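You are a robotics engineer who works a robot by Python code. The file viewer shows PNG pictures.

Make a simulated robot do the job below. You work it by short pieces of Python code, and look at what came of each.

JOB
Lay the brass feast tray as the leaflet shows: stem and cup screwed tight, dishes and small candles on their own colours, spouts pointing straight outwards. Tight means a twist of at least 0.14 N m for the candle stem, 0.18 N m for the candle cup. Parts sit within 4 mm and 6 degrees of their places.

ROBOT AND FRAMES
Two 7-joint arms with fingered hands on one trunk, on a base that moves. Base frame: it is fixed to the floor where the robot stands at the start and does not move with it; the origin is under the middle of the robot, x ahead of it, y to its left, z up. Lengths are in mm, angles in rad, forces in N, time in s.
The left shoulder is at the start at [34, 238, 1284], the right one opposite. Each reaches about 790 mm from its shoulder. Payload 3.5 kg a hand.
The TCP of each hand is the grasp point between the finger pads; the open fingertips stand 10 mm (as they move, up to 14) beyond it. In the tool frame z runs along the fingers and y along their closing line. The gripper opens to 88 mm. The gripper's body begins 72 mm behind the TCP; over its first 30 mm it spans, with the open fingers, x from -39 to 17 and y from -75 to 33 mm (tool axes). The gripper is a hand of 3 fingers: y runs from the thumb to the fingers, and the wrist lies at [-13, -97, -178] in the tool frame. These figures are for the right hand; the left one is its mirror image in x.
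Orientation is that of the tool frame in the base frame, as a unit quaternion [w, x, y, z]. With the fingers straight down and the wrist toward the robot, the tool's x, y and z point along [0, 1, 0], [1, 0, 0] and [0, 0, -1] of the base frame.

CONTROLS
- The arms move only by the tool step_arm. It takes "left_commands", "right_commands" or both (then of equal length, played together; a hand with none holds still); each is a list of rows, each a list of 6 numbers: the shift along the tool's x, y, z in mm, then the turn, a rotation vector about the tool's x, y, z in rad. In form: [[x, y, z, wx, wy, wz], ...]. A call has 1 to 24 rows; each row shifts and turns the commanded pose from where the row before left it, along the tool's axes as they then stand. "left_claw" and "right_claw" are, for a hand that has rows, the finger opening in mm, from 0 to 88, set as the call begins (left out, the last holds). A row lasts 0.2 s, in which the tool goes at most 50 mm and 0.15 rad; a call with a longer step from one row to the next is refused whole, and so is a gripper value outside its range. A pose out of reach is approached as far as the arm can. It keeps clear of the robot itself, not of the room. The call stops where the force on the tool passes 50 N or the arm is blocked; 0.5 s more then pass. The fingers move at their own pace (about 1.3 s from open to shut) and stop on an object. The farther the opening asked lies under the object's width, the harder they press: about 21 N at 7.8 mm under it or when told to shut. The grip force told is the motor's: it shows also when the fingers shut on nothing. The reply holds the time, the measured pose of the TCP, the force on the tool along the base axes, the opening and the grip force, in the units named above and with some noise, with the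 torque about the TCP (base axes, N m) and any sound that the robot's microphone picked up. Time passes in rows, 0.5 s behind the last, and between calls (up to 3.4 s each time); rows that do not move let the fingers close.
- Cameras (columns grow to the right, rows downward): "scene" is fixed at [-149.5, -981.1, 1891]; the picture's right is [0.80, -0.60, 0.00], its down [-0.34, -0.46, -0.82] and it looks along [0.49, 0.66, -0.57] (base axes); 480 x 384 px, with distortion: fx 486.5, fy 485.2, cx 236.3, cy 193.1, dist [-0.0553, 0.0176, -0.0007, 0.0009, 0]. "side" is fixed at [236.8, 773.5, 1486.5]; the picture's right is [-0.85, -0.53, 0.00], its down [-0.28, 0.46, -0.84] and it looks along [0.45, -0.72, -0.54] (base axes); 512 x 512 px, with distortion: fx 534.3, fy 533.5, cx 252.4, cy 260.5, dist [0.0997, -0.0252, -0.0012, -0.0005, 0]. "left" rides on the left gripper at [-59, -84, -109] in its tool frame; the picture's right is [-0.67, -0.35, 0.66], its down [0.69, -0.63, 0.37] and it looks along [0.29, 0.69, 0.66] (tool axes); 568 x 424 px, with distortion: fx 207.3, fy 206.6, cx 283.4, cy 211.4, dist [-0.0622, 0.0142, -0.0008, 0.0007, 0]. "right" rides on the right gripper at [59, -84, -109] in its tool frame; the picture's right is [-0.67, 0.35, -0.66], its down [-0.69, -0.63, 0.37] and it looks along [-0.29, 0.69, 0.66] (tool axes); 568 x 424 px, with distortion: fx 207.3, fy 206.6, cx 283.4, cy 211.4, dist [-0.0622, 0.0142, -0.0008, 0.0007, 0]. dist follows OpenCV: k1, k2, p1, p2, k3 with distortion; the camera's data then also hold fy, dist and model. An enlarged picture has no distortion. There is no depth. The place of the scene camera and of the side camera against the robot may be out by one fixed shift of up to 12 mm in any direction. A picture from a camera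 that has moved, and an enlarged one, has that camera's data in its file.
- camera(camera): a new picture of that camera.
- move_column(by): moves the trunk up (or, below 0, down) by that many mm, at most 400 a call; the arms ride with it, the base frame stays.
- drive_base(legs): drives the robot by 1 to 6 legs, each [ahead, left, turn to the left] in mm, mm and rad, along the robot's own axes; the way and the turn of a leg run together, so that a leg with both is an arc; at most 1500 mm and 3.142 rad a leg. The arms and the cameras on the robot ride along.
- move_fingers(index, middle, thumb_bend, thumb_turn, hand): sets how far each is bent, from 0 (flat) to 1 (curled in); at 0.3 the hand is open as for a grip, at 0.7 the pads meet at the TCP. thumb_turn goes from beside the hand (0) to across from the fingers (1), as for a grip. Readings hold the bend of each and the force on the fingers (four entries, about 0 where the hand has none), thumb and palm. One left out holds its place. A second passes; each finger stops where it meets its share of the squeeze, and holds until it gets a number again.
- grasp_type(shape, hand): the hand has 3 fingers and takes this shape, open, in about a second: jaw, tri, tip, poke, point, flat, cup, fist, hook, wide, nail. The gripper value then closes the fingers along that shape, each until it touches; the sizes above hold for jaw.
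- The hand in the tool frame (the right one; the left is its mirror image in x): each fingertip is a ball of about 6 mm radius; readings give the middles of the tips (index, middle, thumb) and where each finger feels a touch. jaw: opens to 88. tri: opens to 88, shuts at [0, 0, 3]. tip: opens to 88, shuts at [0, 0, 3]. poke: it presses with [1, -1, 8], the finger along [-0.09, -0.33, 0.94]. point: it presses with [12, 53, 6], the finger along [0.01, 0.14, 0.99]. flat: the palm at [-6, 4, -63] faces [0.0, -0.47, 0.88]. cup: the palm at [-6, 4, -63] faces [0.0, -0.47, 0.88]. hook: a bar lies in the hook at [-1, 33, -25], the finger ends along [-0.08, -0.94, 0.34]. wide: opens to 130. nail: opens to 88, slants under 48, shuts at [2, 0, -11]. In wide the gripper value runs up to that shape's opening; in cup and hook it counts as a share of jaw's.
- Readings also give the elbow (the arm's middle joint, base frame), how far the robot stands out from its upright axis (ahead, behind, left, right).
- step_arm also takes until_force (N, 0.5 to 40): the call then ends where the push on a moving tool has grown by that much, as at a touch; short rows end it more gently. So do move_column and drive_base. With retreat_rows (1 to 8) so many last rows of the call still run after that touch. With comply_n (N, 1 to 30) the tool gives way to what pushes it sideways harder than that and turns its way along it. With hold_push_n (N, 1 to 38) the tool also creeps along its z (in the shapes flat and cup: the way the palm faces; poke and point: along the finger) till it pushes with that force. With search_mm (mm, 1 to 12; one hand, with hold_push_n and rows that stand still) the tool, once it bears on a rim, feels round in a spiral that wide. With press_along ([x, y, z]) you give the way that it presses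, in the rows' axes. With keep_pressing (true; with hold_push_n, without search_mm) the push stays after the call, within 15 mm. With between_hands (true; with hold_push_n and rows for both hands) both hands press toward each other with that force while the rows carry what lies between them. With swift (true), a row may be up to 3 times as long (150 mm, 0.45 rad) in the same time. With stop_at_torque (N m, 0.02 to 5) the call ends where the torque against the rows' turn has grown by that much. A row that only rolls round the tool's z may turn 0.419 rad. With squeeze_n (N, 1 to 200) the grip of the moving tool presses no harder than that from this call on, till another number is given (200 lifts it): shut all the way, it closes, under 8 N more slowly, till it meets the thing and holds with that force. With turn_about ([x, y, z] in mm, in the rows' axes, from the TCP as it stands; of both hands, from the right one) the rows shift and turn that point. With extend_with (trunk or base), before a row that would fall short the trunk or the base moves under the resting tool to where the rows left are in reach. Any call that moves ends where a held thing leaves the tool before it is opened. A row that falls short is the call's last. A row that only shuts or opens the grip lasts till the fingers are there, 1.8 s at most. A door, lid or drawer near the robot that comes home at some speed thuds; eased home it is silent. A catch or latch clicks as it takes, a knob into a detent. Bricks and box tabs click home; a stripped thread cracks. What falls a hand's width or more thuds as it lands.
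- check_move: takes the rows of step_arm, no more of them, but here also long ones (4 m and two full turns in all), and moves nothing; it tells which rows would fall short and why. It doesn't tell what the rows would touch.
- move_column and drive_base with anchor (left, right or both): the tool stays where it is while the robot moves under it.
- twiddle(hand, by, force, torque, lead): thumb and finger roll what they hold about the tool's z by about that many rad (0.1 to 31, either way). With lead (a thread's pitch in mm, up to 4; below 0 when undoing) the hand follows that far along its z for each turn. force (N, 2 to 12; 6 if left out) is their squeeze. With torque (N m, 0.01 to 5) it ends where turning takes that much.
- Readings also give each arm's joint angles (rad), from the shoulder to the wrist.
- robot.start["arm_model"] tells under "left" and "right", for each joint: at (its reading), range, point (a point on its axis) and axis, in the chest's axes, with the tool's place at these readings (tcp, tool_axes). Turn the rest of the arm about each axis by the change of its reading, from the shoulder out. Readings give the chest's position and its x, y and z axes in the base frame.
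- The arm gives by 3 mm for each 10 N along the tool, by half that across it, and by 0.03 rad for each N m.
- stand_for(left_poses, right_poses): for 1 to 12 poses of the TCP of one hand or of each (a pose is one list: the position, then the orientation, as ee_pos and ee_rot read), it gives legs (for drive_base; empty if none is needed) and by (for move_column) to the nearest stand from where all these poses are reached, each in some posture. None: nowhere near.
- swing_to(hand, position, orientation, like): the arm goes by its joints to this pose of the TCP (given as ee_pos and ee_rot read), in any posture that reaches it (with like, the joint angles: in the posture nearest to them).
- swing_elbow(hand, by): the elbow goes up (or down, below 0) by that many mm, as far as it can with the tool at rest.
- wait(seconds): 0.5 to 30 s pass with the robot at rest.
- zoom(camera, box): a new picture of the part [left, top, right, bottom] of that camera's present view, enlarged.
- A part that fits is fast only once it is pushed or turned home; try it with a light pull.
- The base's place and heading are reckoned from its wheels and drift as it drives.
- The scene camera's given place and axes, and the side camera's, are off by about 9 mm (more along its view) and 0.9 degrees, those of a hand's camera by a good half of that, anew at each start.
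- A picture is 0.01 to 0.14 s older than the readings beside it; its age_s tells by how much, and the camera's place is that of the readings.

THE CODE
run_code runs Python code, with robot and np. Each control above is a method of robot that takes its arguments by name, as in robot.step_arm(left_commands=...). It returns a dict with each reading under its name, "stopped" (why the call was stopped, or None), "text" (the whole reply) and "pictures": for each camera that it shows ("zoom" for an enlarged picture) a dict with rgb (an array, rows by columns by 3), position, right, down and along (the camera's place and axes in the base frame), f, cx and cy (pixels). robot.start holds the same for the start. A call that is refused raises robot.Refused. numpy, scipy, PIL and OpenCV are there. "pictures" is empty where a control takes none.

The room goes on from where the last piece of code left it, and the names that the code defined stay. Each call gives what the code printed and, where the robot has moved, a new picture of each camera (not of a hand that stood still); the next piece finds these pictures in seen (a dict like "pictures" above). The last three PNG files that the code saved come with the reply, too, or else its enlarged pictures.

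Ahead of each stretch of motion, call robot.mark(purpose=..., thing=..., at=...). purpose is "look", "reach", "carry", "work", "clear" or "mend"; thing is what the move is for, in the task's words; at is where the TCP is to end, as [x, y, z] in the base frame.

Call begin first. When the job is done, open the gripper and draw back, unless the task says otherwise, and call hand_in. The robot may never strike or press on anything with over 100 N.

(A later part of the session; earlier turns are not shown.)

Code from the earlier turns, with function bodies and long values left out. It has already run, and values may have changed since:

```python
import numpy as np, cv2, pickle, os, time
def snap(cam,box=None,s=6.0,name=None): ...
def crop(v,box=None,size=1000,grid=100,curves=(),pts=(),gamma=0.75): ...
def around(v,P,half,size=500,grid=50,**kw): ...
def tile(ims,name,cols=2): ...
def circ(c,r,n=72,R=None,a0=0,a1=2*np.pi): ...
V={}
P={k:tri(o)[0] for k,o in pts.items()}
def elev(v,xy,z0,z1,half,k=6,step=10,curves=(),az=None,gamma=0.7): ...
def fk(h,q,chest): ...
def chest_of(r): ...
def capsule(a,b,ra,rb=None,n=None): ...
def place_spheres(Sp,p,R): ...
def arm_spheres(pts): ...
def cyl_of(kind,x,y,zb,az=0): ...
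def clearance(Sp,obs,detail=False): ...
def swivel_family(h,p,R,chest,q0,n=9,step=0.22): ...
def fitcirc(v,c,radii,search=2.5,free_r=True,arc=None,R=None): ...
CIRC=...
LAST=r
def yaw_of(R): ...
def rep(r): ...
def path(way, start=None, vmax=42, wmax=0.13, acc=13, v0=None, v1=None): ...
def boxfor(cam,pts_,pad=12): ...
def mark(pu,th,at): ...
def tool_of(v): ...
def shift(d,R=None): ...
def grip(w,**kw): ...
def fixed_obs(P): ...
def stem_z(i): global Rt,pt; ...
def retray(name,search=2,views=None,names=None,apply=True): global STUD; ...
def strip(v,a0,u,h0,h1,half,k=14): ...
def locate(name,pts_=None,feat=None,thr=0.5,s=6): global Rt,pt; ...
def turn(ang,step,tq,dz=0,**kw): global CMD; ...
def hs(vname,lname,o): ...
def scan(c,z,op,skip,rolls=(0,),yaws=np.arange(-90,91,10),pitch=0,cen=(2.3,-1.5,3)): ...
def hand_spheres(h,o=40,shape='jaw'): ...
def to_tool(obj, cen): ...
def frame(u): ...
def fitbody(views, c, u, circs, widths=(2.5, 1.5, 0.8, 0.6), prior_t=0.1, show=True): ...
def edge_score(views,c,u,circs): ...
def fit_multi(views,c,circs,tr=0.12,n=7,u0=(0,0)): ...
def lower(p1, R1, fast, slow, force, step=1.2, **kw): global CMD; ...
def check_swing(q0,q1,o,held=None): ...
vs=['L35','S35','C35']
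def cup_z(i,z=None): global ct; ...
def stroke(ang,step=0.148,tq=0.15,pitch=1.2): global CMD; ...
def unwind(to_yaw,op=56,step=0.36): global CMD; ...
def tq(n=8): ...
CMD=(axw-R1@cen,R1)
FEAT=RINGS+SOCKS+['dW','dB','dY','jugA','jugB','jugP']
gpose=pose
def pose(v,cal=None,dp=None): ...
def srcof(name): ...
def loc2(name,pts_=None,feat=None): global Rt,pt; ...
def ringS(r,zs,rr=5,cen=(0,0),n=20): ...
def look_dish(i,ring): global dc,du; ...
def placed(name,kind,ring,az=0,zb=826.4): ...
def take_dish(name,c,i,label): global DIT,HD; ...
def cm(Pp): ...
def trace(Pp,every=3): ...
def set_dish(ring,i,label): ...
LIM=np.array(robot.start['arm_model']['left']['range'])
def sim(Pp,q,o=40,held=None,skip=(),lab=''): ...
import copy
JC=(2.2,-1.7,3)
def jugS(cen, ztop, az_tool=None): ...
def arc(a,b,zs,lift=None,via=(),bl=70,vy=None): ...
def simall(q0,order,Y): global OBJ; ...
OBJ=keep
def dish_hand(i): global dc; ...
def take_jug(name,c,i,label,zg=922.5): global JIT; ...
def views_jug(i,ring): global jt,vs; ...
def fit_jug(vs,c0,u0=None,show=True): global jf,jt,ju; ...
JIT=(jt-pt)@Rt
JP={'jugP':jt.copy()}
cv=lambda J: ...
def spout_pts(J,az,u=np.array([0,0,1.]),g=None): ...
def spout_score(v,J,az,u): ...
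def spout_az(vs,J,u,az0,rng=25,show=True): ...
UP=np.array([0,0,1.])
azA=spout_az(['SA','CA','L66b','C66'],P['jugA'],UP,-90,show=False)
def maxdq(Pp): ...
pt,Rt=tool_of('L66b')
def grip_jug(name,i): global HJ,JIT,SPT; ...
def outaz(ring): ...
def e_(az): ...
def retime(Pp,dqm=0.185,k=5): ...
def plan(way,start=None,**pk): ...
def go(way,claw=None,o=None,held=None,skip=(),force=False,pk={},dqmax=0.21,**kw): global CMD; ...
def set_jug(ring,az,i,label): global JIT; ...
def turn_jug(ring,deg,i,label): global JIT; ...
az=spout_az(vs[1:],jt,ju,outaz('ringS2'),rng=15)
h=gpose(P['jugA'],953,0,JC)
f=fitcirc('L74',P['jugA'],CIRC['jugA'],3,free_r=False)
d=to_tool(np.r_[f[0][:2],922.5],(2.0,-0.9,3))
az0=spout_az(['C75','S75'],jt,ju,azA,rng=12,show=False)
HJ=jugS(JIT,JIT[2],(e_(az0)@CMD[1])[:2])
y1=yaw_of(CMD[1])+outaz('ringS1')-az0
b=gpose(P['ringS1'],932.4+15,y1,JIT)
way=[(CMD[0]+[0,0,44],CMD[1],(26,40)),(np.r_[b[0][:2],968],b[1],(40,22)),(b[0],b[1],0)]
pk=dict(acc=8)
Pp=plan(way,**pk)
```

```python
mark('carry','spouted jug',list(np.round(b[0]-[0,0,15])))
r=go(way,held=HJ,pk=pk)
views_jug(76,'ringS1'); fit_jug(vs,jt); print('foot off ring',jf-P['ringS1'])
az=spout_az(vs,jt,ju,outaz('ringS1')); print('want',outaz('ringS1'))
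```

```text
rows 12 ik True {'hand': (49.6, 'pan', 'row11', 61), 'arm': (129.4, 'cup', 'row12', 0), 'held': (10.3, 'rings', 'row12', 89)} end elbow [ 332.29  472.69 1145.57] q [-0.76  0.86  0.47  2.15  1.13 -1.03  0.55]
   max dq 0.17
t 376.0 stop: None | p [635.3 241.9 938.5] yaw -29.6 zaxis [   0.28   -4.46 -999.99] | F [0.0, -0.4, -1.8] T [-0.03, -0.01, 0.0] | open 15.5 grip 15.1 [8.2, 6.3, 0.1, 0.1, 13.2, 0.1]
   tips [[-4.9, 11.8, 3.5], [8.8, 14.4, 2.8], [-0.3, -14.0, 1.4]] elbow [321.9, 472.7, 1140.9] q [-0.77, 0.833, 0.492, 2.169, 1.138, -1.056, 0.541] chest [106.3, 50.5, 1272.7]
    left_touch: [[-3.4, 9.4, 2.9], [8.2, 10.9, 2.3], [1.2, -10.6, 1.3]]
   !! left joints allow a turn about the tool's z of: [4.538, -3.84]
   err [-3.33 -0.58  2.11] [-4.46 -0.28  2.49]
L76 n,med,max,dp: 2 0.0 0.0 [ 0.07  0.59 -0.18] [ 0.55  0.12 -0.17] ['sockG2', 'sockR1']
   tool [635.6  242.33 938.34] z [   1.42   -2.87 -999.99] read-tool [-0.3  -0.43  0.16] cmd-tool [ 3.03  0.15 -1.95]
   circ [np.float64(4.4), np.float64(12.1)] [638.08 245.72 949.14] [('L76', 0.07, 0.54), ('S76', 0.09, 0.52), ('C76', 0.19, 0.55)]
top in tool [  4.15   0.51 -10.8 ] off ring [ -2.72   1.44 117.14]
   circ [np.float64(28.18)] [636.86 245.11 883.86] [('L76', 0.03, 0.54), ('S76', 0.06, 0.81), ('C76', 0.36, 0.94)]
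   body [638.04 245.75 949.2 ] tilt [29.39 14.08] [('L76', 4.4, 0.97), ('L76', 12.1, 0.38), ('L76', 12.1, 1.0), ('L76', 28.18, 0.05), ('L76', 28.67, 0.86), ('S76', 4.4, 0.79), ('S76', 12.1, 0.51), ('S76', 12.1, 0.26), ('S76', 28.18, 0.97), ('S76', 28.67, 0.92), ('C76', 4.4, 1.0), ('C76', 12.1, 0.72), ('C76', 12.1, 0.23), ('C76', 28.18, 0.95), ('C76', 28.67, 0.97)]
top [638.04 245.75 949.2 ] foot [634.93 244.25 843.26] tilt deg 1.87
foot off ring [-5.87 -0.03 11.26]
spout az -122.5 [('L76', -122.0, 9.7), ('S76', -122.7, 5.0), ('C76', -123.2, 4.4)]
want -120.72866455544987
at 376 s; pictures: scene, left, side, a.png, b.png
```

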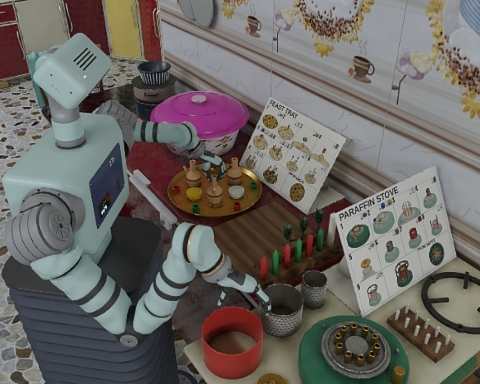

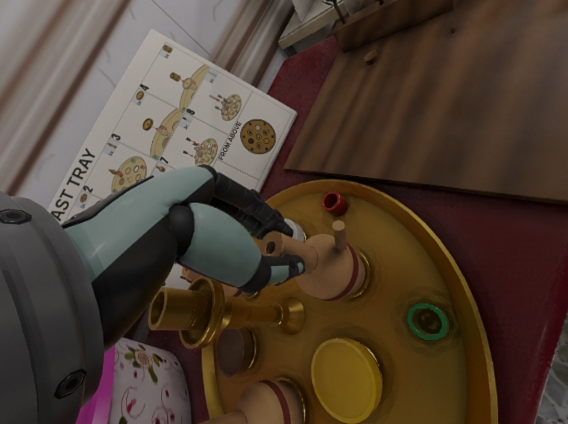

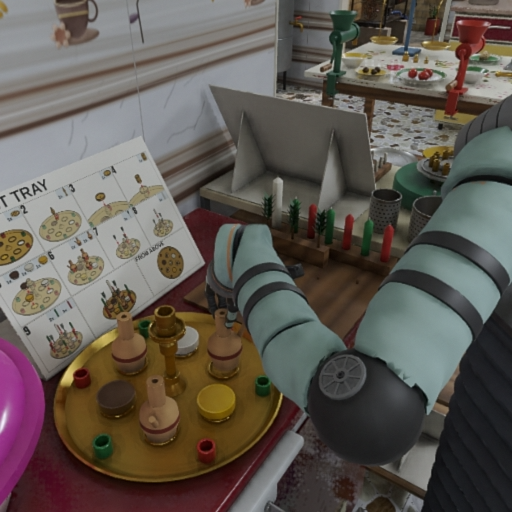

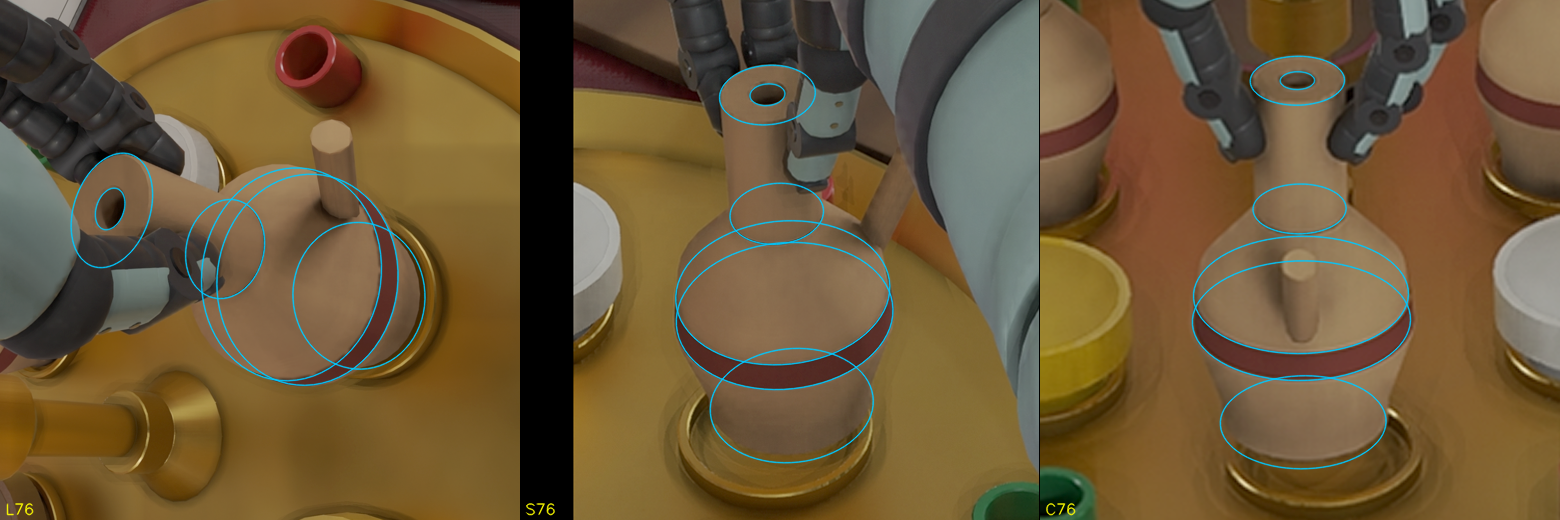

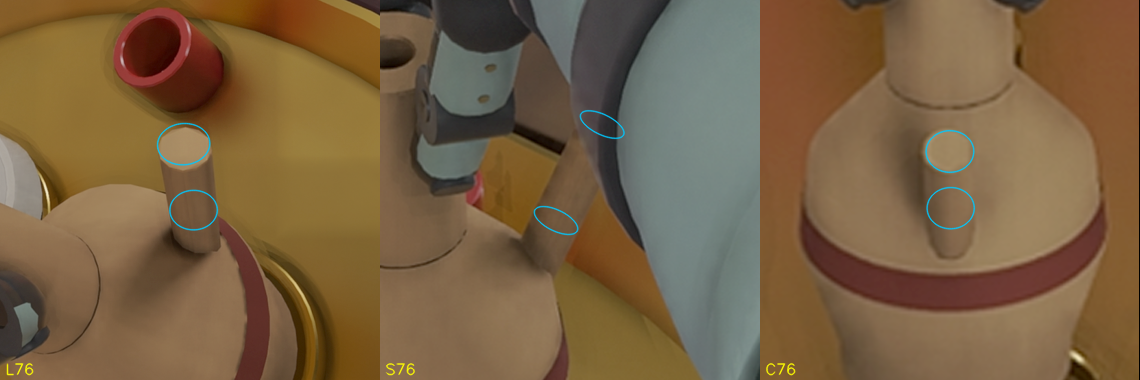

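```python
jf=jf+[0.5,0.2,0]
az=set_jug('ringS1',-122.0,77,'spouted jug'); spout_az(vs,jt,ju,outaz('ringS1'),rng=15)
```

```text
t 379.1 stop: stopped in row 13 (left hand): the force on the tool changed by as much as was asked; the commanded pose now lies on the row's line, as far along as the tool got | p [641.  242.  921.3] yaw -28.4 zaxis [    2.74    -0.69 -1000.  ] | F [-1.1, 0.3, 0.0] T [0.0, -0.02, -0.02] | open 15.5 grip 14.7 [8.3, 6.3, 0.0, 0.0, 13.5, 0.1]
   tips [[-4.9, 11.8, 3.5], [8.8, 14.4, 2.8], [-0.3, -14.0, 1.4]] elbow [327.3, 465.1, 1130.1] q [-0.728, 0.813, 0.445, 2.124, 1.086, -1.045, 0.546] chest [106.1, 50.5, 1272.7]
    left_touch: [[-3.2, 9.3, 3.3], [8.5, 10.4, 2.9], [1.1, -10.2, 1.4]]
   !! left joints allow a turn about the tool's z of: [4.538, -3.665]
   !! stopped in row 13 (left hand): the force on the tool changed by as much as was asked; the commanded pose now lies on the row's line, as far along as the tool got
   err [-3.04 -0.32  4.76] [-0.7  -2.74  0.89]
L77 n,med,max,dp: 2 0.0 0.0 [-0.08 -0.11  0.09] [-0.13 -0.04  0.24] ['sockG2', 'sockR1']
   tool [641.67 241.5  921.51] z [   3.36    0.98 -999.99] read-tool [-0.67  0.5  -0.21] cmd-tool [ 2.38  0.81 -2.32]
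   circ [np.float64(4.4), np.float64(12.1)] [644.21 244.99 932.44] [('L77', 0.04, 0.6), ('S77', 0.04, 0.55), ('C77', 0.22, 0.54)]
top in tool [  4.31   0.6  -10.92] off ring [  3.41   0.71 100.44]
   body [644.21 245.   932.47] tilt [28.62  6.55] [('L77', 4.4, 1.0), ('L77', 12.1, 0.5), ('L77', 12.1, 0.94), ('L77', 28.18, 0.17), ('L77', 28.67, 0.68), ('S77', 4.4, 1.0), ('S77', 12.1, 0.59), ('S77', 12.1, 0.23), ('S77', 28.18, 1.0), ('S77', 28.67, 0.89), ('C77', 4.4, 0.97), ('C77', 12.1, 0.7), ('C77', 12.1, 0.37), ('C77', 28.18, 0.95), ('C77', 28.67, 1.0)]
top [644.21 245.   932.47] foot [641.18 244.31 826.52] tilt deg 1.68
foot off ring [ 0.38  0.02 -5.48] foot over floor 0.11915545183762788
spout az -122.0 [('S77', -122.0, 5.1), ('C77', -122.0, 5.4)]
want -120.72866455544987
spout az -122.2 [('L77', -121.5, 8.4), ('S77', -122.0, 5.1), ('C77', -122.0, 5.4)]
at 379 s; pictures: scene, left, side, a.png, b.png
```

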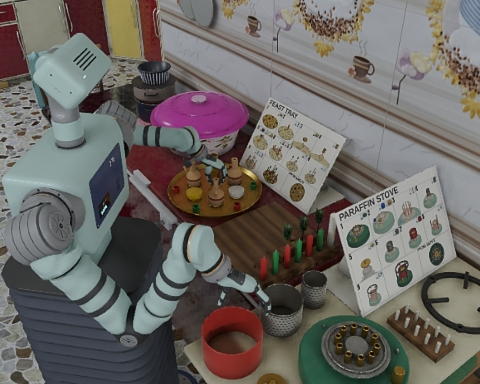

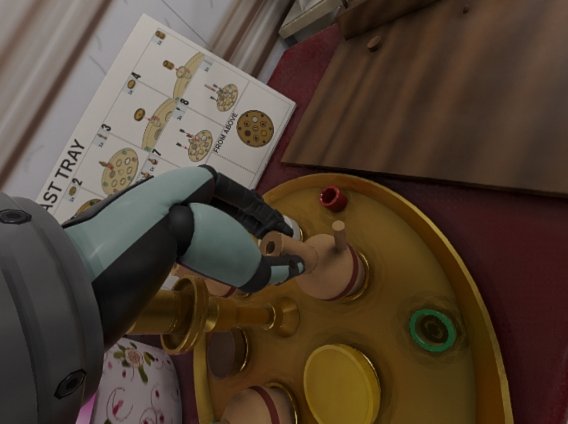

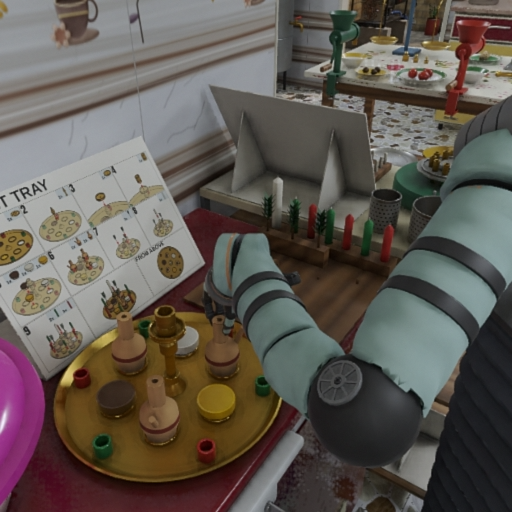

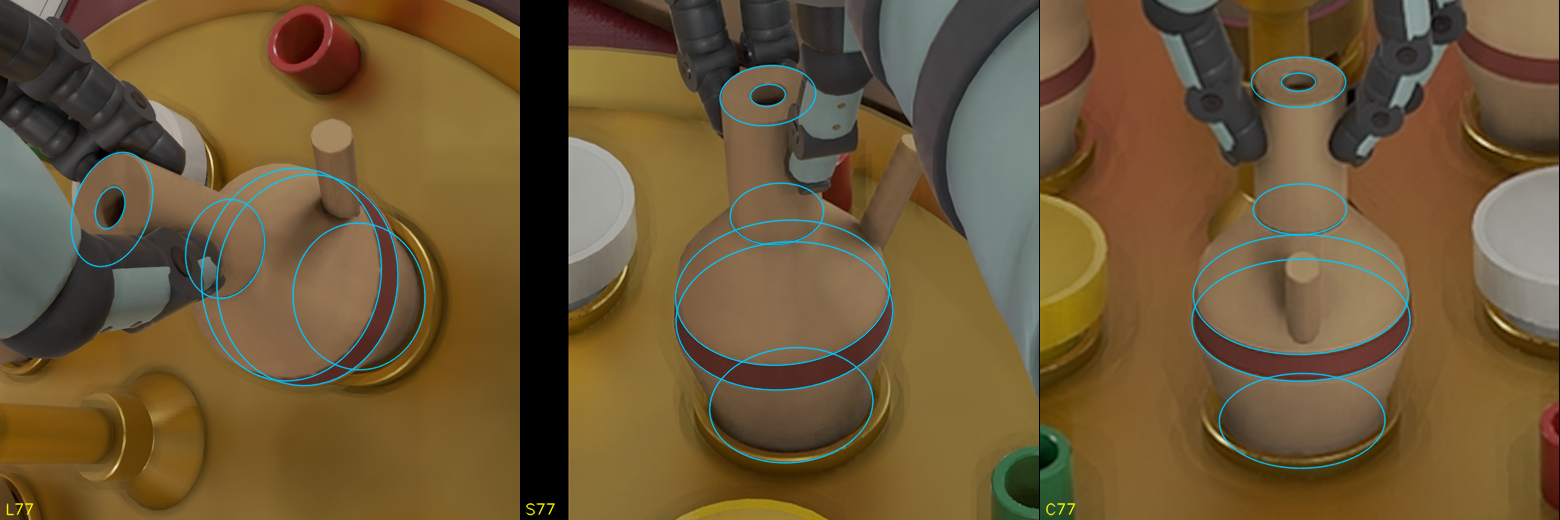

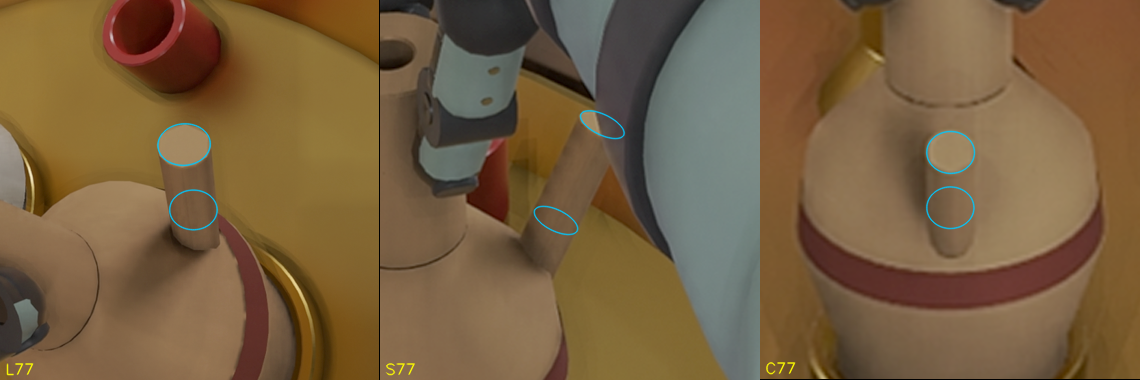

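```python
mark('clear','spouted jug',list(np.round(CMD[0]+[0,0,40])))
r=grip(44)
views_jug(78,'ringS1'); fit_jug(vs,jt,UP,show=False); print('foot off ring',jf-P['ringS1'])
az=spout_az(vs,jt,ju,outaz('ringS1'),rng=15,show=False); print('want',outaz('ringS1'))
JP['jugA']=jt.copy(); placed('jugA','sjug','ringS1',np.radians(az)); FEAT.remove('ringS1')
def best_pose(c,z,op,skip,rolls,yaws,cen=(2.2,-0.5,3),extra={},pitch=0):
    obs={k:v for k,v in {**fixed_obs(P),**OBJ,**extra}.items() if k not in skip}; H=hand_spheres('left',op); ch=chest_of(LAST)
    for roll in rolls:
        out=[]
        for y in yaws:
            p,R=gpose(c,z,y,cen,roll,pitch); Sp=place_spheres(H,p,R); d=clearance(Sp,obs,True); fl=(Sp[:,2]-Sp[:,3]).min()-830
            fam=swivel_family('left',p,R,ch,np.array([-0.2,0.7,0.1,2.0,1.0,-1.5,1.0]),n=6); bb=None
            for q in fam:
                pt_=fk('left',q,ch)[2]; A=arm_spheres(pt_); da=min(clearance(A,obs,True)[0],(A[:,2]-A[:,3]).min()-830); m=np.minimum(q-LIM[:,0],LIM[:,1]-q).min()
                sc=min(da/60,m/0.3,abs(q[5])/1.0)
                if bb is None or sc>bb[0]: bb=(sc,da,m,q[5],pt_[3][2])
            out.append('%d:[%.0f%s %s]'%(y,min(d[0],fl),d[1] if d[0]<15 else '','-' if bb is None else 'a%.0f m%.2f q%.1f e%.0f'%bb[1:]))
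        print('  roll',roll,' '.join(out))
for s in ('sp1','sp3'): print(s); best_pose(P[s],890,24,(s,'sblock'),(-45,-60,-75),(0,20,40,60))
for j in ('jugP','jugB','jugA'): print(j); best_pose(JP[j],957,24,(j,),(-45,-60,-75),(0,20,40,60,80))
```

```text
t 380.6 stop: None | p [640.8 241.9 921.4] yaw -28.4 zaxis [   3.44    2.05 -999.99] | F [0.3, 0.1, -0.1] T [-0.02, 0.0, -0.01] | open 42.4 grip 0.1 [0.1, 0.0, 0.0, 0.0, 0.0, 0.1]
   tips [[-4.7, 27.0, 3.5], [8.9, 27.9, 2.5], [-0.3, -29.2, 2.8]] elbow [327.3, 465.1, 1130.1] q [-0.728, 0.813, 0.445, 2.126, 1.084, -1.045, 0.548] chest [106.0, 50.4, 1272.7]
    left_mean force: [-0.11, 0.04, 0.3]
   !! left joints allow a turn about the tool's z of: [4.538, -3.665]
L78 n,med,max,dp: 2 0.0 0.0 [-0.18 -0.18  0.19] [-0.2  -0.04  0.27] ['sockG2', 'sockR1']
   tool [641.43 241.31 921.67] z [   3.78    2.43 -999.99] read-tool [-0.63  0.59 -0.27] cmd-tool [ 2.61  1.01 -2.48]
   circ [np.float64(4.4), np.float64(12.1)] [641.52 244.43 932.02] [('L78', 0.04, 0.8), ('S78', 0.02, 0.7), ('C78', 0.2, 0.74)]
top in tool [  2.83  -1.38 -10.34] off ring [  0.72   0.14 100.02]
   body [641.58 244.41 931.96] tilt [ 4.14 -3.12] [('L78', 4.4, 0.97), ('L78', 12.1, 0.7), ('L78', 12.1, 0.91), ('L78', 28.18, 0.1), ('L78', 28.67, 0.68), ('S78', 4.4, 1.0), ('S78', 12.1, 0.62), ('S78', 12.1, 0.2), ('S78', 28.18, 1.0), ('S78', 28.67, 0.92), ('C78', 4.4, 1.0), ('C78', 12.1, 0.76), ('C78', 12.1, 0.29), ('C78', 28.18, 0.95), ('C78', 28.67, 1.0)]
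top [641.58 244.41 931.96] foot [641.14 244.74 825.96] tilt deg 0.30
foot off ring [ 0.35  0.46 -6.03]
spout az -123.2 [('L78', -123.0, 9.2), ('S78', -123.2, 5.0), ('C78', -123.5, 4.3)]
want -120.72866455544987
sp1
  roll -45 0:[6sp2 a92 m0.39 q-1.0 e972] 20:[16 a111 m0.56 q-1.3 e1002] 40:[24 a71 m0.37 q-1.4 e976] 60:[17 a36 m0.23 q-1.7 e990]
  roll -60 0:[9sp2 a95 m0.22 q-0.8 e975] 20:[19 a97 m0.28 q-1.0 e1002] 40:[27 a75 m0.35 q-1.1 e972] 60:[13c1 a31 m0.05 q-1.2 e995]
  roll -75 0:[13sp2 a53 m0.24 q-0.7 e974] 20:[22 a52 m0.36 q-0.4 e971] 40:[28 a53 m0.05 q-0.5 e987] 60:[17 -]
sp3
  roll -45 0:[13sp2 a84 m0.34 q-1.0 e1016] 20:[2sp2 a43 m0.30 q-1.0 e1100] 40:[-10sp2 a10 m0.16 q-1.4 e1053] 60:[-30sp1 a3 m0.35 q-1.4 e1027]
  roll -60 0:[16 a97 m0.28 q-1.0 e1024] 20:[4sp2 a58 m0.37 q-0.7 e1036] 40:[-10sp2 a17 m0.22 q-1.1 e1006] 60:[-34sp1 a-2 m0.20 q-1.0 e1020]
  roll -75 0:[20 a53 m0.35 q-1.0 e1018] 20:[9sp2 a53 m0.17 q-0.5 e1010] 40:[-4sp2 a33 m0.21 q0.3 e998] 60:[-31sp1 -]
jugP
  roll -45 0:[32 a77 m0.94 q-1.8 e1028] 20:[30 a84 m0.79 q-1.4 e1003] 40:[22 a71 m0.55 q-1.5 e990] 60:[16 a69 m0.49 q-1.3 e976] 80:[8cup a79 m0.50 q-1.6 e1014]
  roll -60 0:[32 a36 m0.64 q-2.2 e1052] 20:[27 a66 m0.86 q-1.1 e1020] 40:[15cup a63 m0.53 q-1.5 e997] 60:[-2cup a55 m0.45 q-1.2 e1045] 80:[-13cup a65 m0.59 q-1.1 e982]
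  roll -75 0:[-1pot a3 m0.62 q-2.2 e1065] 20:[18 a32 m0.35 q-0.7 e1068] 40:[8jugB a29 m0.65 q-0.6 e993] 60:[-5cup a48 m0.42 q-1.2 e1030] 80:[-23cup a31 m0.24 q-0.8 e985]
jugB
  roll -45 0:[45 a122 m0.77 q-2.1 e1011] 20:[51 a112 m0.59 q-1.7 e992] 40:[53 a94 m0.46 q-1.8 e974] 60:[47 a106 m0.34 q-1.6 e986] 80:[43 a160 m0.29 q-1.4 e1088]
  roll -60 0:[47 a93 m0.51 q-1.6 e1063] 20:[53 a110 m0.60 q-1.8 e990] 40:[54 a93 m0.39 q-1.5 e973] 60:[48 a98 m0.29 q-1.4 e978] 80:[43 a150 m0.33 q-1.0 e1040]
  roll -75 0:[49 a71 m0.45 q-2.0 e1031] 20:[55 a108 m0.62 q-1.9 e988] 40:[54 a94 m0.46 q-1.8 e974] 60:[48 a92 m0.20 q-1.1 e972] 80:[43 a111 m0.30 q-0.5 e1021]
jugA
  roll -45 0:[7cup a105 m0.50 q-1.7 e985] 20:[12cup a124 m0.32 q-1.2 e1004] 40:[15 a172 m0.21 q-1.0 e1149] 60:[24 a190 m0.14 q-1.5 e1096] 80:[33 a126 m0.17 q-1.9 e1006]
  roll -60 0:[-4cup a92 m0.52 q-1.7 e985] 20:[7pan a114 m0.38 q-1.1 e994] 40:[10pan a127 m0.28 q-0.7 e1007] 60:[23 a156 m0.21 q-1.0 e1050] 80:[33 a118 m0.22 q-1.3 e998]
  roll -75 0:[-7cup a63 m0.54 q-1.1 e1035] 20:[-1pan a103 m0.35 q-1.1 e991] 40:[8pan a110 m0.17 q-0.6 e999] 60:[22 a118 m0.26 q-0.5 e1028] 80:[32 a120 m0.10 q-0.9 e1002]
at 381 s; pictures: scene, left, side, 2057_zoom.png, 2058_zoom.png, 2059_zoom.png
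```

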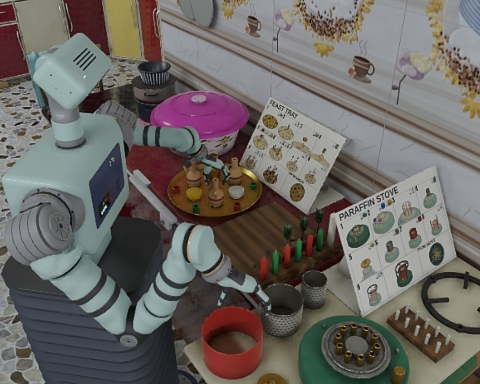

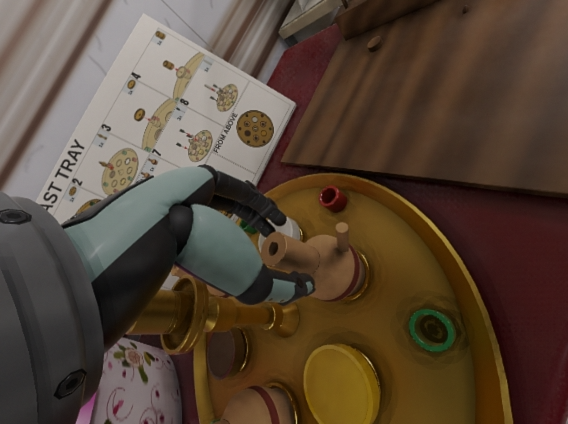

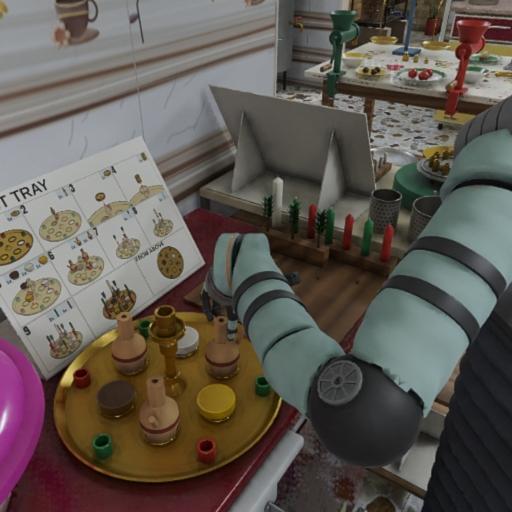

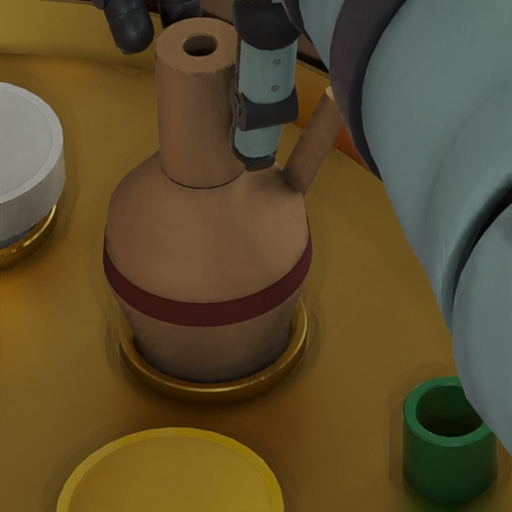

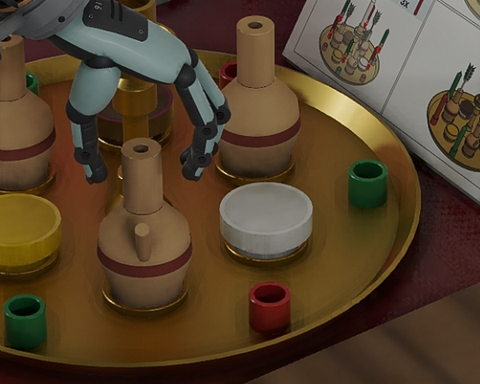

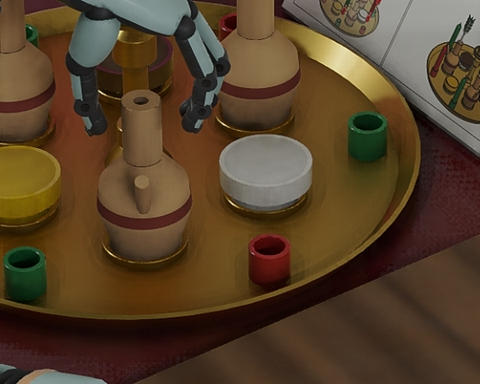

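```python
SC=(2.2,-0.5,1.5)
def sprigS(R,cen=SC,zg=57.5):
    up=np.array([0,0,1.])@R; c=np.array(cen)
    return np.vstack([capsule(c+up*(a-zg),c+up*(b-zg),r_) for a,b,r_ in((3,70,3),(76,82,10),(96,120,18))])
def back(g,d): return (g[0]-g[1][:,2]*d,g[1])
def simsprigs(q,Y,roll,order=(('sp1','jugP'),('sp2','jugB'),('sp3','jugA')),start=None,last='jugA'):
    global OBJ
    keep=copy.deepcopy(OBJ); a=start or CMD; WAY={}
    try:
        for k,(s,j) in enumerate(order):
            g=gpose(P[s],888.5,Y[s],SC,roll); h=back(g,36)
            if k==0 and start is None: way=[(a[0]+[0,0,42],a[1],(25,30)),([655,20,955],None,70),(back(g,75)[0],g[1],25),(h[0],h[1],0)]
            else: way=[(back(a,38)[0],a[1],15)]+Y.get('r'+last,[])+[(back(g,80)[0],g[1],30),(h[0],h[1],0)]
            Pp=path(way,start=a); q=sim(Pp,q,30,None,(last,'s'+last) if k else (last,),'to '+s); WAY['to'+s]=way
            q=sim([h,g],q,26,None,(s,'sblock'),' in'); OBJ.pop(s)
            t=gpose(JP[j],932+57.5+10,Y[j],SC,roll); H_=sprigS(g[1])
            way=[(g[0]+[0,0,66],g[1],(10,30))]+Y.get('v'+j,[])+[(t[0]+[0,0,22],t[1],(40,15)),(t[0],t[1],0)]
            Pp=path(way,start=g,acc=9); q=sim(Pp,q,8,None,('sblock',),s+'>'); sim(Pp[5:-2],q,8,H_,(),'  held'); WAY[s]=way
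            a=gpose(JP[j],932+57.5-33,Y[j],SC,roll); q=sim([t,a],q,24,None,(j,),' down'); OBJ['s'+j]=cyl_of('sprig',JP[j][0],JP[j][1],897); last=j
    finally: OBJ=keep
    return q
Y=dict(sp1=25,sp2=25,sp3=25,jugP=15,jugB=35,jugA=60,
  vjugP=[([700,20,1040],None,80),([780,200,1060],None,70)],rjugP=[([765,340,1040],None,40),([720,120,1030],None,80)],
  vjugB=[([660,30,1030],None,80),([610,250,1030],None,60),([600,350,1030],None,40)],rjugB=[([590,400,1000],None,30),([600,250,1010],None,60),([680,60,990],None,80)],
  vjugA=[([700,30,1020],None,80)])
simsprigs(LAST['left_joint angles'],Y,-60)
```

```text
to sp1   n16 ok=1 {'hand': (10, 'sp1', 16), 'arm': (114, 'cup', 0), 'held': (999,)} lim (0.09, 2) |q6|>0.61 dq 0.17 elb [235. 138. 983.] [-0.1 -0.3  0.2  1.9 -0.2 -0.6  1.5]
 in      n1 ok=1 {'hand': (21, 'sp2', 1), 'arm': (108, 'c1', 1), 'held': (999,)} lim (0.06, 2) |q6|>0.52 dq 0.15 elb [251. 114. 986.] [ 0.  -0.3  0.3  1.7 -0.3 -0.5  1.5]
sp1>     n19 ok=1 {'hand': (23, 'sp2', 3), 'arm': (100, 'pot', 19), 'held': (999,)} lim (0.05, 2) |q6|>0.52 dq 0.18 elb [ 365.  391. 1048.] [-0.3  0.6  1.   1.5  1.8 -1.1  0.6]
  held   n12 ok=1 {'hand': (40, 'sp2', 0), 'arm': (106, 'cup', 9), 'held': (26, 'jugP', 12)} lim (0.05, 2) |q6|>0.91 dq 0.17 elb [ 374.  370. 1035.] [-0.2  0.5  1.1  1.5  1.7 -1.3  0.7]
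 down    n1 ok=1 {'hand': (28, 'pan', 1), 'arm': (67, 'jugB', 1), 'held': (999,)} lim (0.82, 1) |q6|>1.10 dq 0.15 elb [ 367.  373. 1035.] [-0.3  0.5  1.   1.4  1.8 -1.1  0.4]
to sp2   n17 ok=1 {'hand': (10, 'sp2', 17), 'arm': (67, 'jugB', 0), 'held': (999,)} lim (0.13, 2) |q6|>0.61 dq 0.18 elb [286. 110. 983.] [ 0.1 -0.3  0.4  1.7 -0.  -0.6  1.3]
 in      n1 ok=1 {'hand': (20, 'sp3', 1), 'arm': (107, 'c2', 1), 'held': (999,)} lim (0.12, 2) |q6|>0.51 dq 0.16 elb [303.  90. 989.] [ 0.2 -0.3  0.5  1.6 -0.1 -0.5  1.3]
sp2>     n21 ok=1 {'hand': (22, 'sp3', 2), 'arm': (107, 'c2', 0), 'held': (999,)} lim (0.03, 4) |q6|>0.51 dq 0.15 elb [ 193.  404. 1071.] [-0.8  0.2  1.   1.9  1.7 -0.8  0.7]
  held   n14 ok=1 {'hand': (59, 'cup', 10), 'arm': (182, 'c1', 0), 'held': (26, 'jugB', 14)} lim (0.03, 4) |q6|>0.70 dq 0.16 elb [ 186.  419. 1090.] [-0.9  0.3  1.   2.   1.7 -0.7  0.8]
 down    n1 ok=1 {'hand': (54, 'pan', 1), 'arm': (163, 'rim', 1), 'held': (999,)} lim (0.37, 1) |q6|>0.76 dq 0.18 elb [ 198.  385. 1052.] [-0.7  0.2  1.   1.8  1.7 -0.8  0.5]
to sp3   n19 ok=1 {'hand': (10, 'sp3', 19), 'arm': (125, 'sblock', 19), 'held': (999,)} lim (0.12, 4) |q6|>0.59 dq 0.19 elb [344.  93. 990.] [ 0.3 -0.2  0.6  1.5  0.1 -0.6  1.1]
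 in      n1 ok=1 {'hand': (32, 'big', 1), 'arm': (108, 'c3', 1), 'held': (999,)} lim (0.22, 2) |q6|>0.47 dq 0.18 elb [ 363.   75. 1000.] [ 0.4 -0.2  0.6  1.3 -0.  -0.5  1.1]
sp3>     n17 ok=1 {'hand': (33, 'big', 3), 'arm': (108, 'c3', 0), 'held': (999,)} lim (0.0, 2) |q6|>0.47 dq 0.16 elb [188. 178. 991.] [-0.3 -0.4  0.9  2.5  0.3 -1.   1.4]
  held   n10 ok=1 {'hand': (51, 'cup', 10), 'arm': (171, 'c3', 0), 'held': (25, 'jugA', 10)} lim (0.0, 2) |q6|>0.84 dq 0.15 elb [196. 178. 989.] [-0.3 -0.4  0.9  2.5  0.3 -1.   1.5]
 down    n1 ok=1 {'hand': (22, 'pan', 1), 'arm': (155, 'rim', 1), 'held': (999,)} lim (0.0, 2) |q6|>0.76 dq 0.20 elb [178. 176. 996.] [-0.3 -0.4  0.8  2.3  0.3 -0.8  1.4]
at 381 s; pictures: none, as the robot has not moved
```

```python
print('sp3 first'); best_pose(P['sp3'],888.5,26,('sp3','sblock'),(-50,-60),(-30,-20,-10,0,10),cen=SC)
for j in ('jugP','jugA'): print(j); best_pose(JP[j],957,24,(j,),(-50,-60),(-30,-15,0,15,45,60),cen=SC)
Y2=dict(Y); Y2.update(sp3=-5,sp2=-5,sp1=0,jugP=5,jugB=15,jugA=55)
simsprigs(LAST['left_joint angles'],Y2,-55,order=(('sp3','jugP'),('sp2','jugB'),('sp1','jugA')))
```

```text
sp3 first
  roll -50 -30:[23 a117 m0.54 q-1.5 e1095] -20:[22 a110 m0.41 q-1.4 e1063] -10:[18 a99 m0.35 q-1.2 e1035] 0:[14sp2 a88 m0.34 q-1.0 e1014] 10:[8sp2 a67 m0.25 q-0.8 e1013]
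  roll -60 -30:[23 a95 m0.55 q-1.5 e1099] -20:[24 a95 m0.47 q-1.5 e1081] -10:[20 a95 m0.39 q-1.2 e1033] 0:[16 a95 m0.28 q-1.0 e1024] 10:[11sp2 a79 m0.27 q-0.7 e1007]
jugP
  roll -50 -30:[16 -] -15:[35 a39 m0.49 q-2.4 e1082] 0:[32 a63 m0.66 q-2.2 e1045] 15:[30 a82 m0.84 q-1.4 e1012] 45:[17 a64 m0.55 q-1.6 e1037] 60:[8cup a62 m0.61 q-1.1 e988]
  roll -60 -30:[-15pot -] -15:[4pot a8 m0.52 q-2.3 e1100] 0:[31 a36 m0.64 q-2.2 e1051] 15:[28 a66 m0.91 q-1.2 e1027] 45:[11cup a58 m0.55 q-1.5 e1027] 60:[-4cup a54 m0.45 q-1.2 e1046]
jugA
  roll -50 -30:[-3cup a82 m0.56 q-1.5 e1082] -15:[-2cup a95 m0.73 q-1.7 e1014] 0:[2cup a107 m0.52 q-1.7 e987] 15:[9cup a111 m0.40 q-1.3 e991] 45:[15pan a175 m0.21 q-1.0 e1118] 60:[23 a178 m0.16 q-1.4 e1081]
  roll -60 -30:[-15cup a63 m0.39 q-1.6 e1074] -15:[-9cup a71 m0.60 q-1.3 e1061] 0:[-3cup a92 m0.51 q-1.7 e985] 15:[7pan a101 m0.36 q-1.4 e981] 45:[12pan a121 m0.22 q-0.8 e1001] 60:[22 a155 m0.21 q-1.0 e1049]
to sp3   n14 ok=1 {'hand': (8, 'sp3', 14), 'arm': (114, 'cup', 0), 'held': (999,)} lim (0.32, 4) |q6|>0.66 dq 0.18 elb [ 468.  221. 1021.] [ 0.3  0.5  0.1  1.3  1.1 -0.7  0.8]
 in      n1 ok=1 {'hand': (17, 'sp2', 1), 'arm': (80, 'jugA', 0), 'held': (999,)} lim (0.82, 2) |q6|>0.58 dq 0.12 elb [ 470.  195. 1020.] [ 0.3  0.4  0.1  1.2  1.  -0.6  0.8]
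sp3>     n19 ok=1 {'hand': (18, 'sp2', 4), 'arm': (87, 'jugA', 0), 'held': (999,)} lim (0.47, 4) |q6|>0.58 dq 0.17 elb [ 386.  416. 1080.] [-0.4  0.7  0.9  1.4  2.  -1.2  0.4]
  held   n12 ok=1 {'hand': (29, 'sp2', 0), 'arm': (104, 'jugA', 0), 'held': (26, 'jugP', 12)} lim (0.47, 4) |q6|>0.91 dq 0.15 elb [ 385.  427. 1093.] [-0.4  0.8  0.9  1.4  2.  -1.1  0.5]
 down    n1 ok=1 {'hand': (30, 'pan', 1), 'arm': (61, 'pot', 1), 'held': (999,)} lim (0.78, 1) |q6|>1.18 dq 0.13 elb [ 390.  398. 1064.] [-0.3  0.7  0.9  1.3  2.  -1.2  0.3]
to sp2   n17 ok=1 {'hand': (8, 'sp2', 17), 'arm': (60, 'pot', 1), 'held': (999,)} lim (0.56, 4) |q6|>0.77 dq 0.16 elb [409. 229. 992.] [ 0.1  0.3  0.1  1.6  0.9 -0.8  1. ]
 in      n1 ok=1 {'hand': (18, 'sp1', 1), 'arm': (92, 'jugA', 0), 'held': (999,)} lim (0.67, 2) |q6|>0.69 dq 0.11 elb [410. 204. 990.] [ 0.2  0.3  0.1  1.5  0.8 -0.7  0.9]
sp2>     n21 ok=1 {'hand': (20, 'sp1', 4), 'arm': (100, 'sp1', 0), 'held': (999,)} lim (0.2, 4) |q6|>0.69 dq 0.16 elb [ 232.  445. 1102.] [-0.8  0.5  1.   1.7  2.1 -1.   0.4]
  held   n14 ok=1 {'hand': (34, 'sp1', 0), 'arm': (120, 'jugA', 0), 'held': (26, 'jugB', 14)} lim (0.13, 1) |q6|>0.65 dq 0.21 elb [ 226.  466. 1138.] [-0.9  0.5  0.9  1.8  2.2 -0.9  0.3]
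 down    n1 ok=1 {'hand': (49, 'pan', 1), 'arm': (142, 'pot', 1), 'held': (999,)} lim (0.34, 1) |q6|>1.04 dq 0.11 elb [ 239.  429. 1080.] [-0.7  0.4  1.   1.6  2.1 -1.1  0.2]
to sp1   n18 ok=1 {'hand': (8, 'sp1', 18), 'arm': (117, 'jugA', 12), 'held': (999,)} lim (0.26, 1) |q6|>0.84 dq 0.18 elb [324. 213. 971.] [-0.   0.1  0.2  1.8  0.6 -0.8  1.1]
 in      n1 ok=1 {'hand': (36, 'c4', 1), 'arm': (137, 'jugA', 0), 'held': (999,)} lim (0.43, 2) |q6|>0.75 dq 0.12 elb [327. 190. 971.] [ 0.   0.   0.2  1.7  0.5 -0.8  1. ]
sp1>     n16 ok=1 {'hand': (33, 'c4', 0), 'arm': (141, 'rim', 0), 'held': (999,)} lim (0.01, 4) |q6|>0.75 dq 0.10 elb [194. 228. 990.] [-0.4 -0.2  0.8  2.5  0.4 -1.1  1.5]
  held   n9 ok=1 {'hand': (51, 'cup', 9), 'arm': (170, 'jugA', 1), 'held': (26, 'jugA', 9)} lim (0.0, 4) |q6|>1.12 dq 0.08 elb [205. 226. 986.] [-0.3 -0.2  0.8  2.5  0.4 -1.2  1.5]
 down    n1 ok=1 {'hand': (19, 'pan', 1), 'arm': (165, 'rim', 1), 'held': (999,)} lim (0.05, 4) |q6|>0.90 dq 0.21 elb [181. 222. 994.] [-0.4 -0.3  0.8  2.3  0.3 -0.9  1.5]
at 381 s; pictures: none, as the robot has not moved
```

```python
def back(g,d,sl=18):
    zt=g[1][:,2].copy(); zt[2]=0; zt/=np.linalg.norm(zt); return (g[0]-zt*d*np.cos(np.radians(sl))+[0,0,d*np.sin(np.radians(sl))],g[1])
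Y2.update(sp3=-22,sp2=-22,sp1=-15,jugP=10,jugB=15,jugA=52)
simsprigs(LAST['left_joint angles'],Y2,-58,order=(('sp3','jugP'),('sp2','jugB'),('sp1','jugA')))
print(fixed_obs(P)['sblock'][:3],len(fixed_obs(P)['sblock']))
g=gpose(P['sp3'],888.5,-22,SC,-58)
for op in (8,24,34):
    print(op,[ (d,round(clearance(place_spheres(hand_spheres('left',op),*back(g,d)),{'l':OBJ['sp3'][1:]},True)[0]),round(clearance(place_spheres(hand_spheres('left',op),*back(g,d)),{'l':fixed_obs(P)['sblock']},True)[0])) for d in (0,8,16,24,36)])
tile([elev('C74',P[s],865,975,25,k=6) for s in ('sp1','sp2','sp3')],'a',3)
```

```text
to sp3   n15 ok=1 {'hand': (14, 'sp3', 15), 'arm': (91, 'cup', 11), 'held': (999,)} lim (0.34, 4) |q6|>0.91 dq 0.26 elb [ 512.  197. 1053.] [ 0.4  0.6  0.1  0.9  1.8 -0.9  0.1]
 in      n1 ok=1 {'hand': (25, 'sp2', 1), 'arm': (80, 'jugA', 0), 'held': (999,)} lim (0.83, 4) |q6|>0.84 dq 0.07 elb [ 508.  178. 1049.] [ 0.5  0.5  0.1  0.9  1.8 -0.8  0.1]
sp3>     n19 ok=1 {'hand': (24, 'sp2', 4), 'arm': (90, 'jugA', 0), 'held': (999,)} lim (0.57, 4) |q6|>0.75 dq 0.22 elb [ 370.  433. 1094.] [-0.5  0.8  0.8  1.4  2.1 -0.9  0.4]
  held   n12 ok=1 {'hand': (31, 'sp2', 0), 'arm': (97, 'jugA', 0), 'held': (26, 'jugP', 12)} lim (0.58, 4) |q6|>0.58 dq 0.18 elb [ 370.  450. 1118.] [-0.6  0.8  0.7  1.5  2.1 -0.9  0.4]
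 down    n1 ok=1 {'hand': (29, 'pan', 1), 'arm': (67, 'pot', 1), 'held': (999,)} lim (0.68, 1) |q6|>0.95 dq 0.13 elb [ 374.  414. 1074.] [-0.4  0.7  0.8  1.3  2.1 -1.   0.3]
to sp2   n17 ok=1 {'hand': (14, 'sp2', 17), 'arm': (53, 'jugA', 14), 'held': (999,)} lim (0.61, 1) |q6|>0.76 dq 0.13 elb [ 471.  247. 1027.] [ 0.2  0.6  0.   1.3  1.6 -0.8  0.4]
 in      n1 ok=1 {'hand': (25, 'sp1', 1), 'arm': (64, 'jugA', 0), 'held': (999,)} lim (0.9, 2) |q6|>0.71 dq 0.08 elb [ 468.  227. 1021.] [ 0.3  0.5 -0.   1.3  1.6 -0.7  0.4]
sp2>     n21 ok=1 {'hand': (25, 'sp1', 2), 'arm': (72, 'jugA', 0), 'held': (999,)} lim (0.15, 1) |q6|>0.62 dq 0.17 elb [ 231.  459. 1124.] [-0.9  0.5  0.9  1.7  2.3 -0.9  0.2]
  held   n14 ok=1 {'hand': (36, 'sp1', 0), 'arm': (102, 'jugA', 0), 'held': (26, 'jugB', 14)} lim (0.08, 1) |q6|>0.20 dq 0.41 elb [ 228.  475. 1155.] [-1.   0.6  0.9  1.7  2.4 -0.8  0.2]
 down    n1 ok=1 {'hand': (50, 'pan', 1), 'arm': (137, 'pot', 1), 'held': (999,)} lim (0.27, 1) |q6|>0.92 dq 0.10 elb [ 239.  444. 1099.] [-0.8  0.5  0.9  1.6  2.3 -1.   0.1]
to sp1   n19 ok=1 {'hand': (14, 'sp1', 19), 'arm': (69, 'jugA', 16), 'held': (999,)} lim (0.19, 1) |q6|>0.58 dq 0.16 elb [ 415.  287. 1007.] [-0.   0.5 -0.1  1.7  1.1 -0.6  0.8]
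 in      n1 ok=1 {'hand': (31, 'c4', 1), 'arm': (77, 'jugA', 0), 'held': (999,)} lim (0.82, 2) |q6|>0.59 dq 0.10 elb [410. 257. 997.] [ 0.1  0.4 -0.1  1.6  1.  -0.6  0.9]
sp1>     n16 ok=1 {'hand': (31, 'c4', 2), 'arm': (92, 'jugA', 0), 'held': (999,)} lim (0.04, 4) |q6|>0.59 dq 0.12 elb [ 183.  286. 1006.] [-0.5 -0.1  0.7  2.4  0.4 -1.   1.7]
  held   n9 ok=1 {'hand': (48, 'cup', 9), 'arm': (124, 'jugA', 0), 'held': (26, 'jugA', 9)} lim (0.04, 4) |q6|>0.88 dq 0.10 elb [ 191.  302. 1008.] [-0.6 -0.   0.7  2.5  0.4 -1.   1.8]
 down    n1 ok=1 {'hand': (17, 'pan', 1), 'arm': (157, 'rim', 1), 'held': (999,)} lim (0.09, 4) |q6|>0.78 dq 0.19 elb [ 173.  276. 1007.] [-0.6 -0.1  0.6  2.3  0.3 -0.8  1.6]
[(np.float64(647.7119948871788), np.float64(-131.23011912387523), 13, 829, np.float64(872.4564071665214)), (np.float64(655.7119948871788), np.float64(-131.23433507308366), 13, 829, np.float64(872.4564071665214)), (np.float64(663.7119948871788), np.float64(-131.23855102229209), 13, 829, np.float64(872.4564071665214))] 19
8 [(0, 1, 3), (8, -1, 5), (16, -1, 8), (24, 4, 13), (36, 10, 23)]
24 [(0, 6, 3), (8, 4, 5), (16, 5, 9), (24, 9, 15), (36, 13, 25)]
34 [(0, 10, 4), (8, 9, 7), (16, 10, 11), (24, 11, 16), (36, 15, 26)]
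at 381 s; pictures: a.png
```

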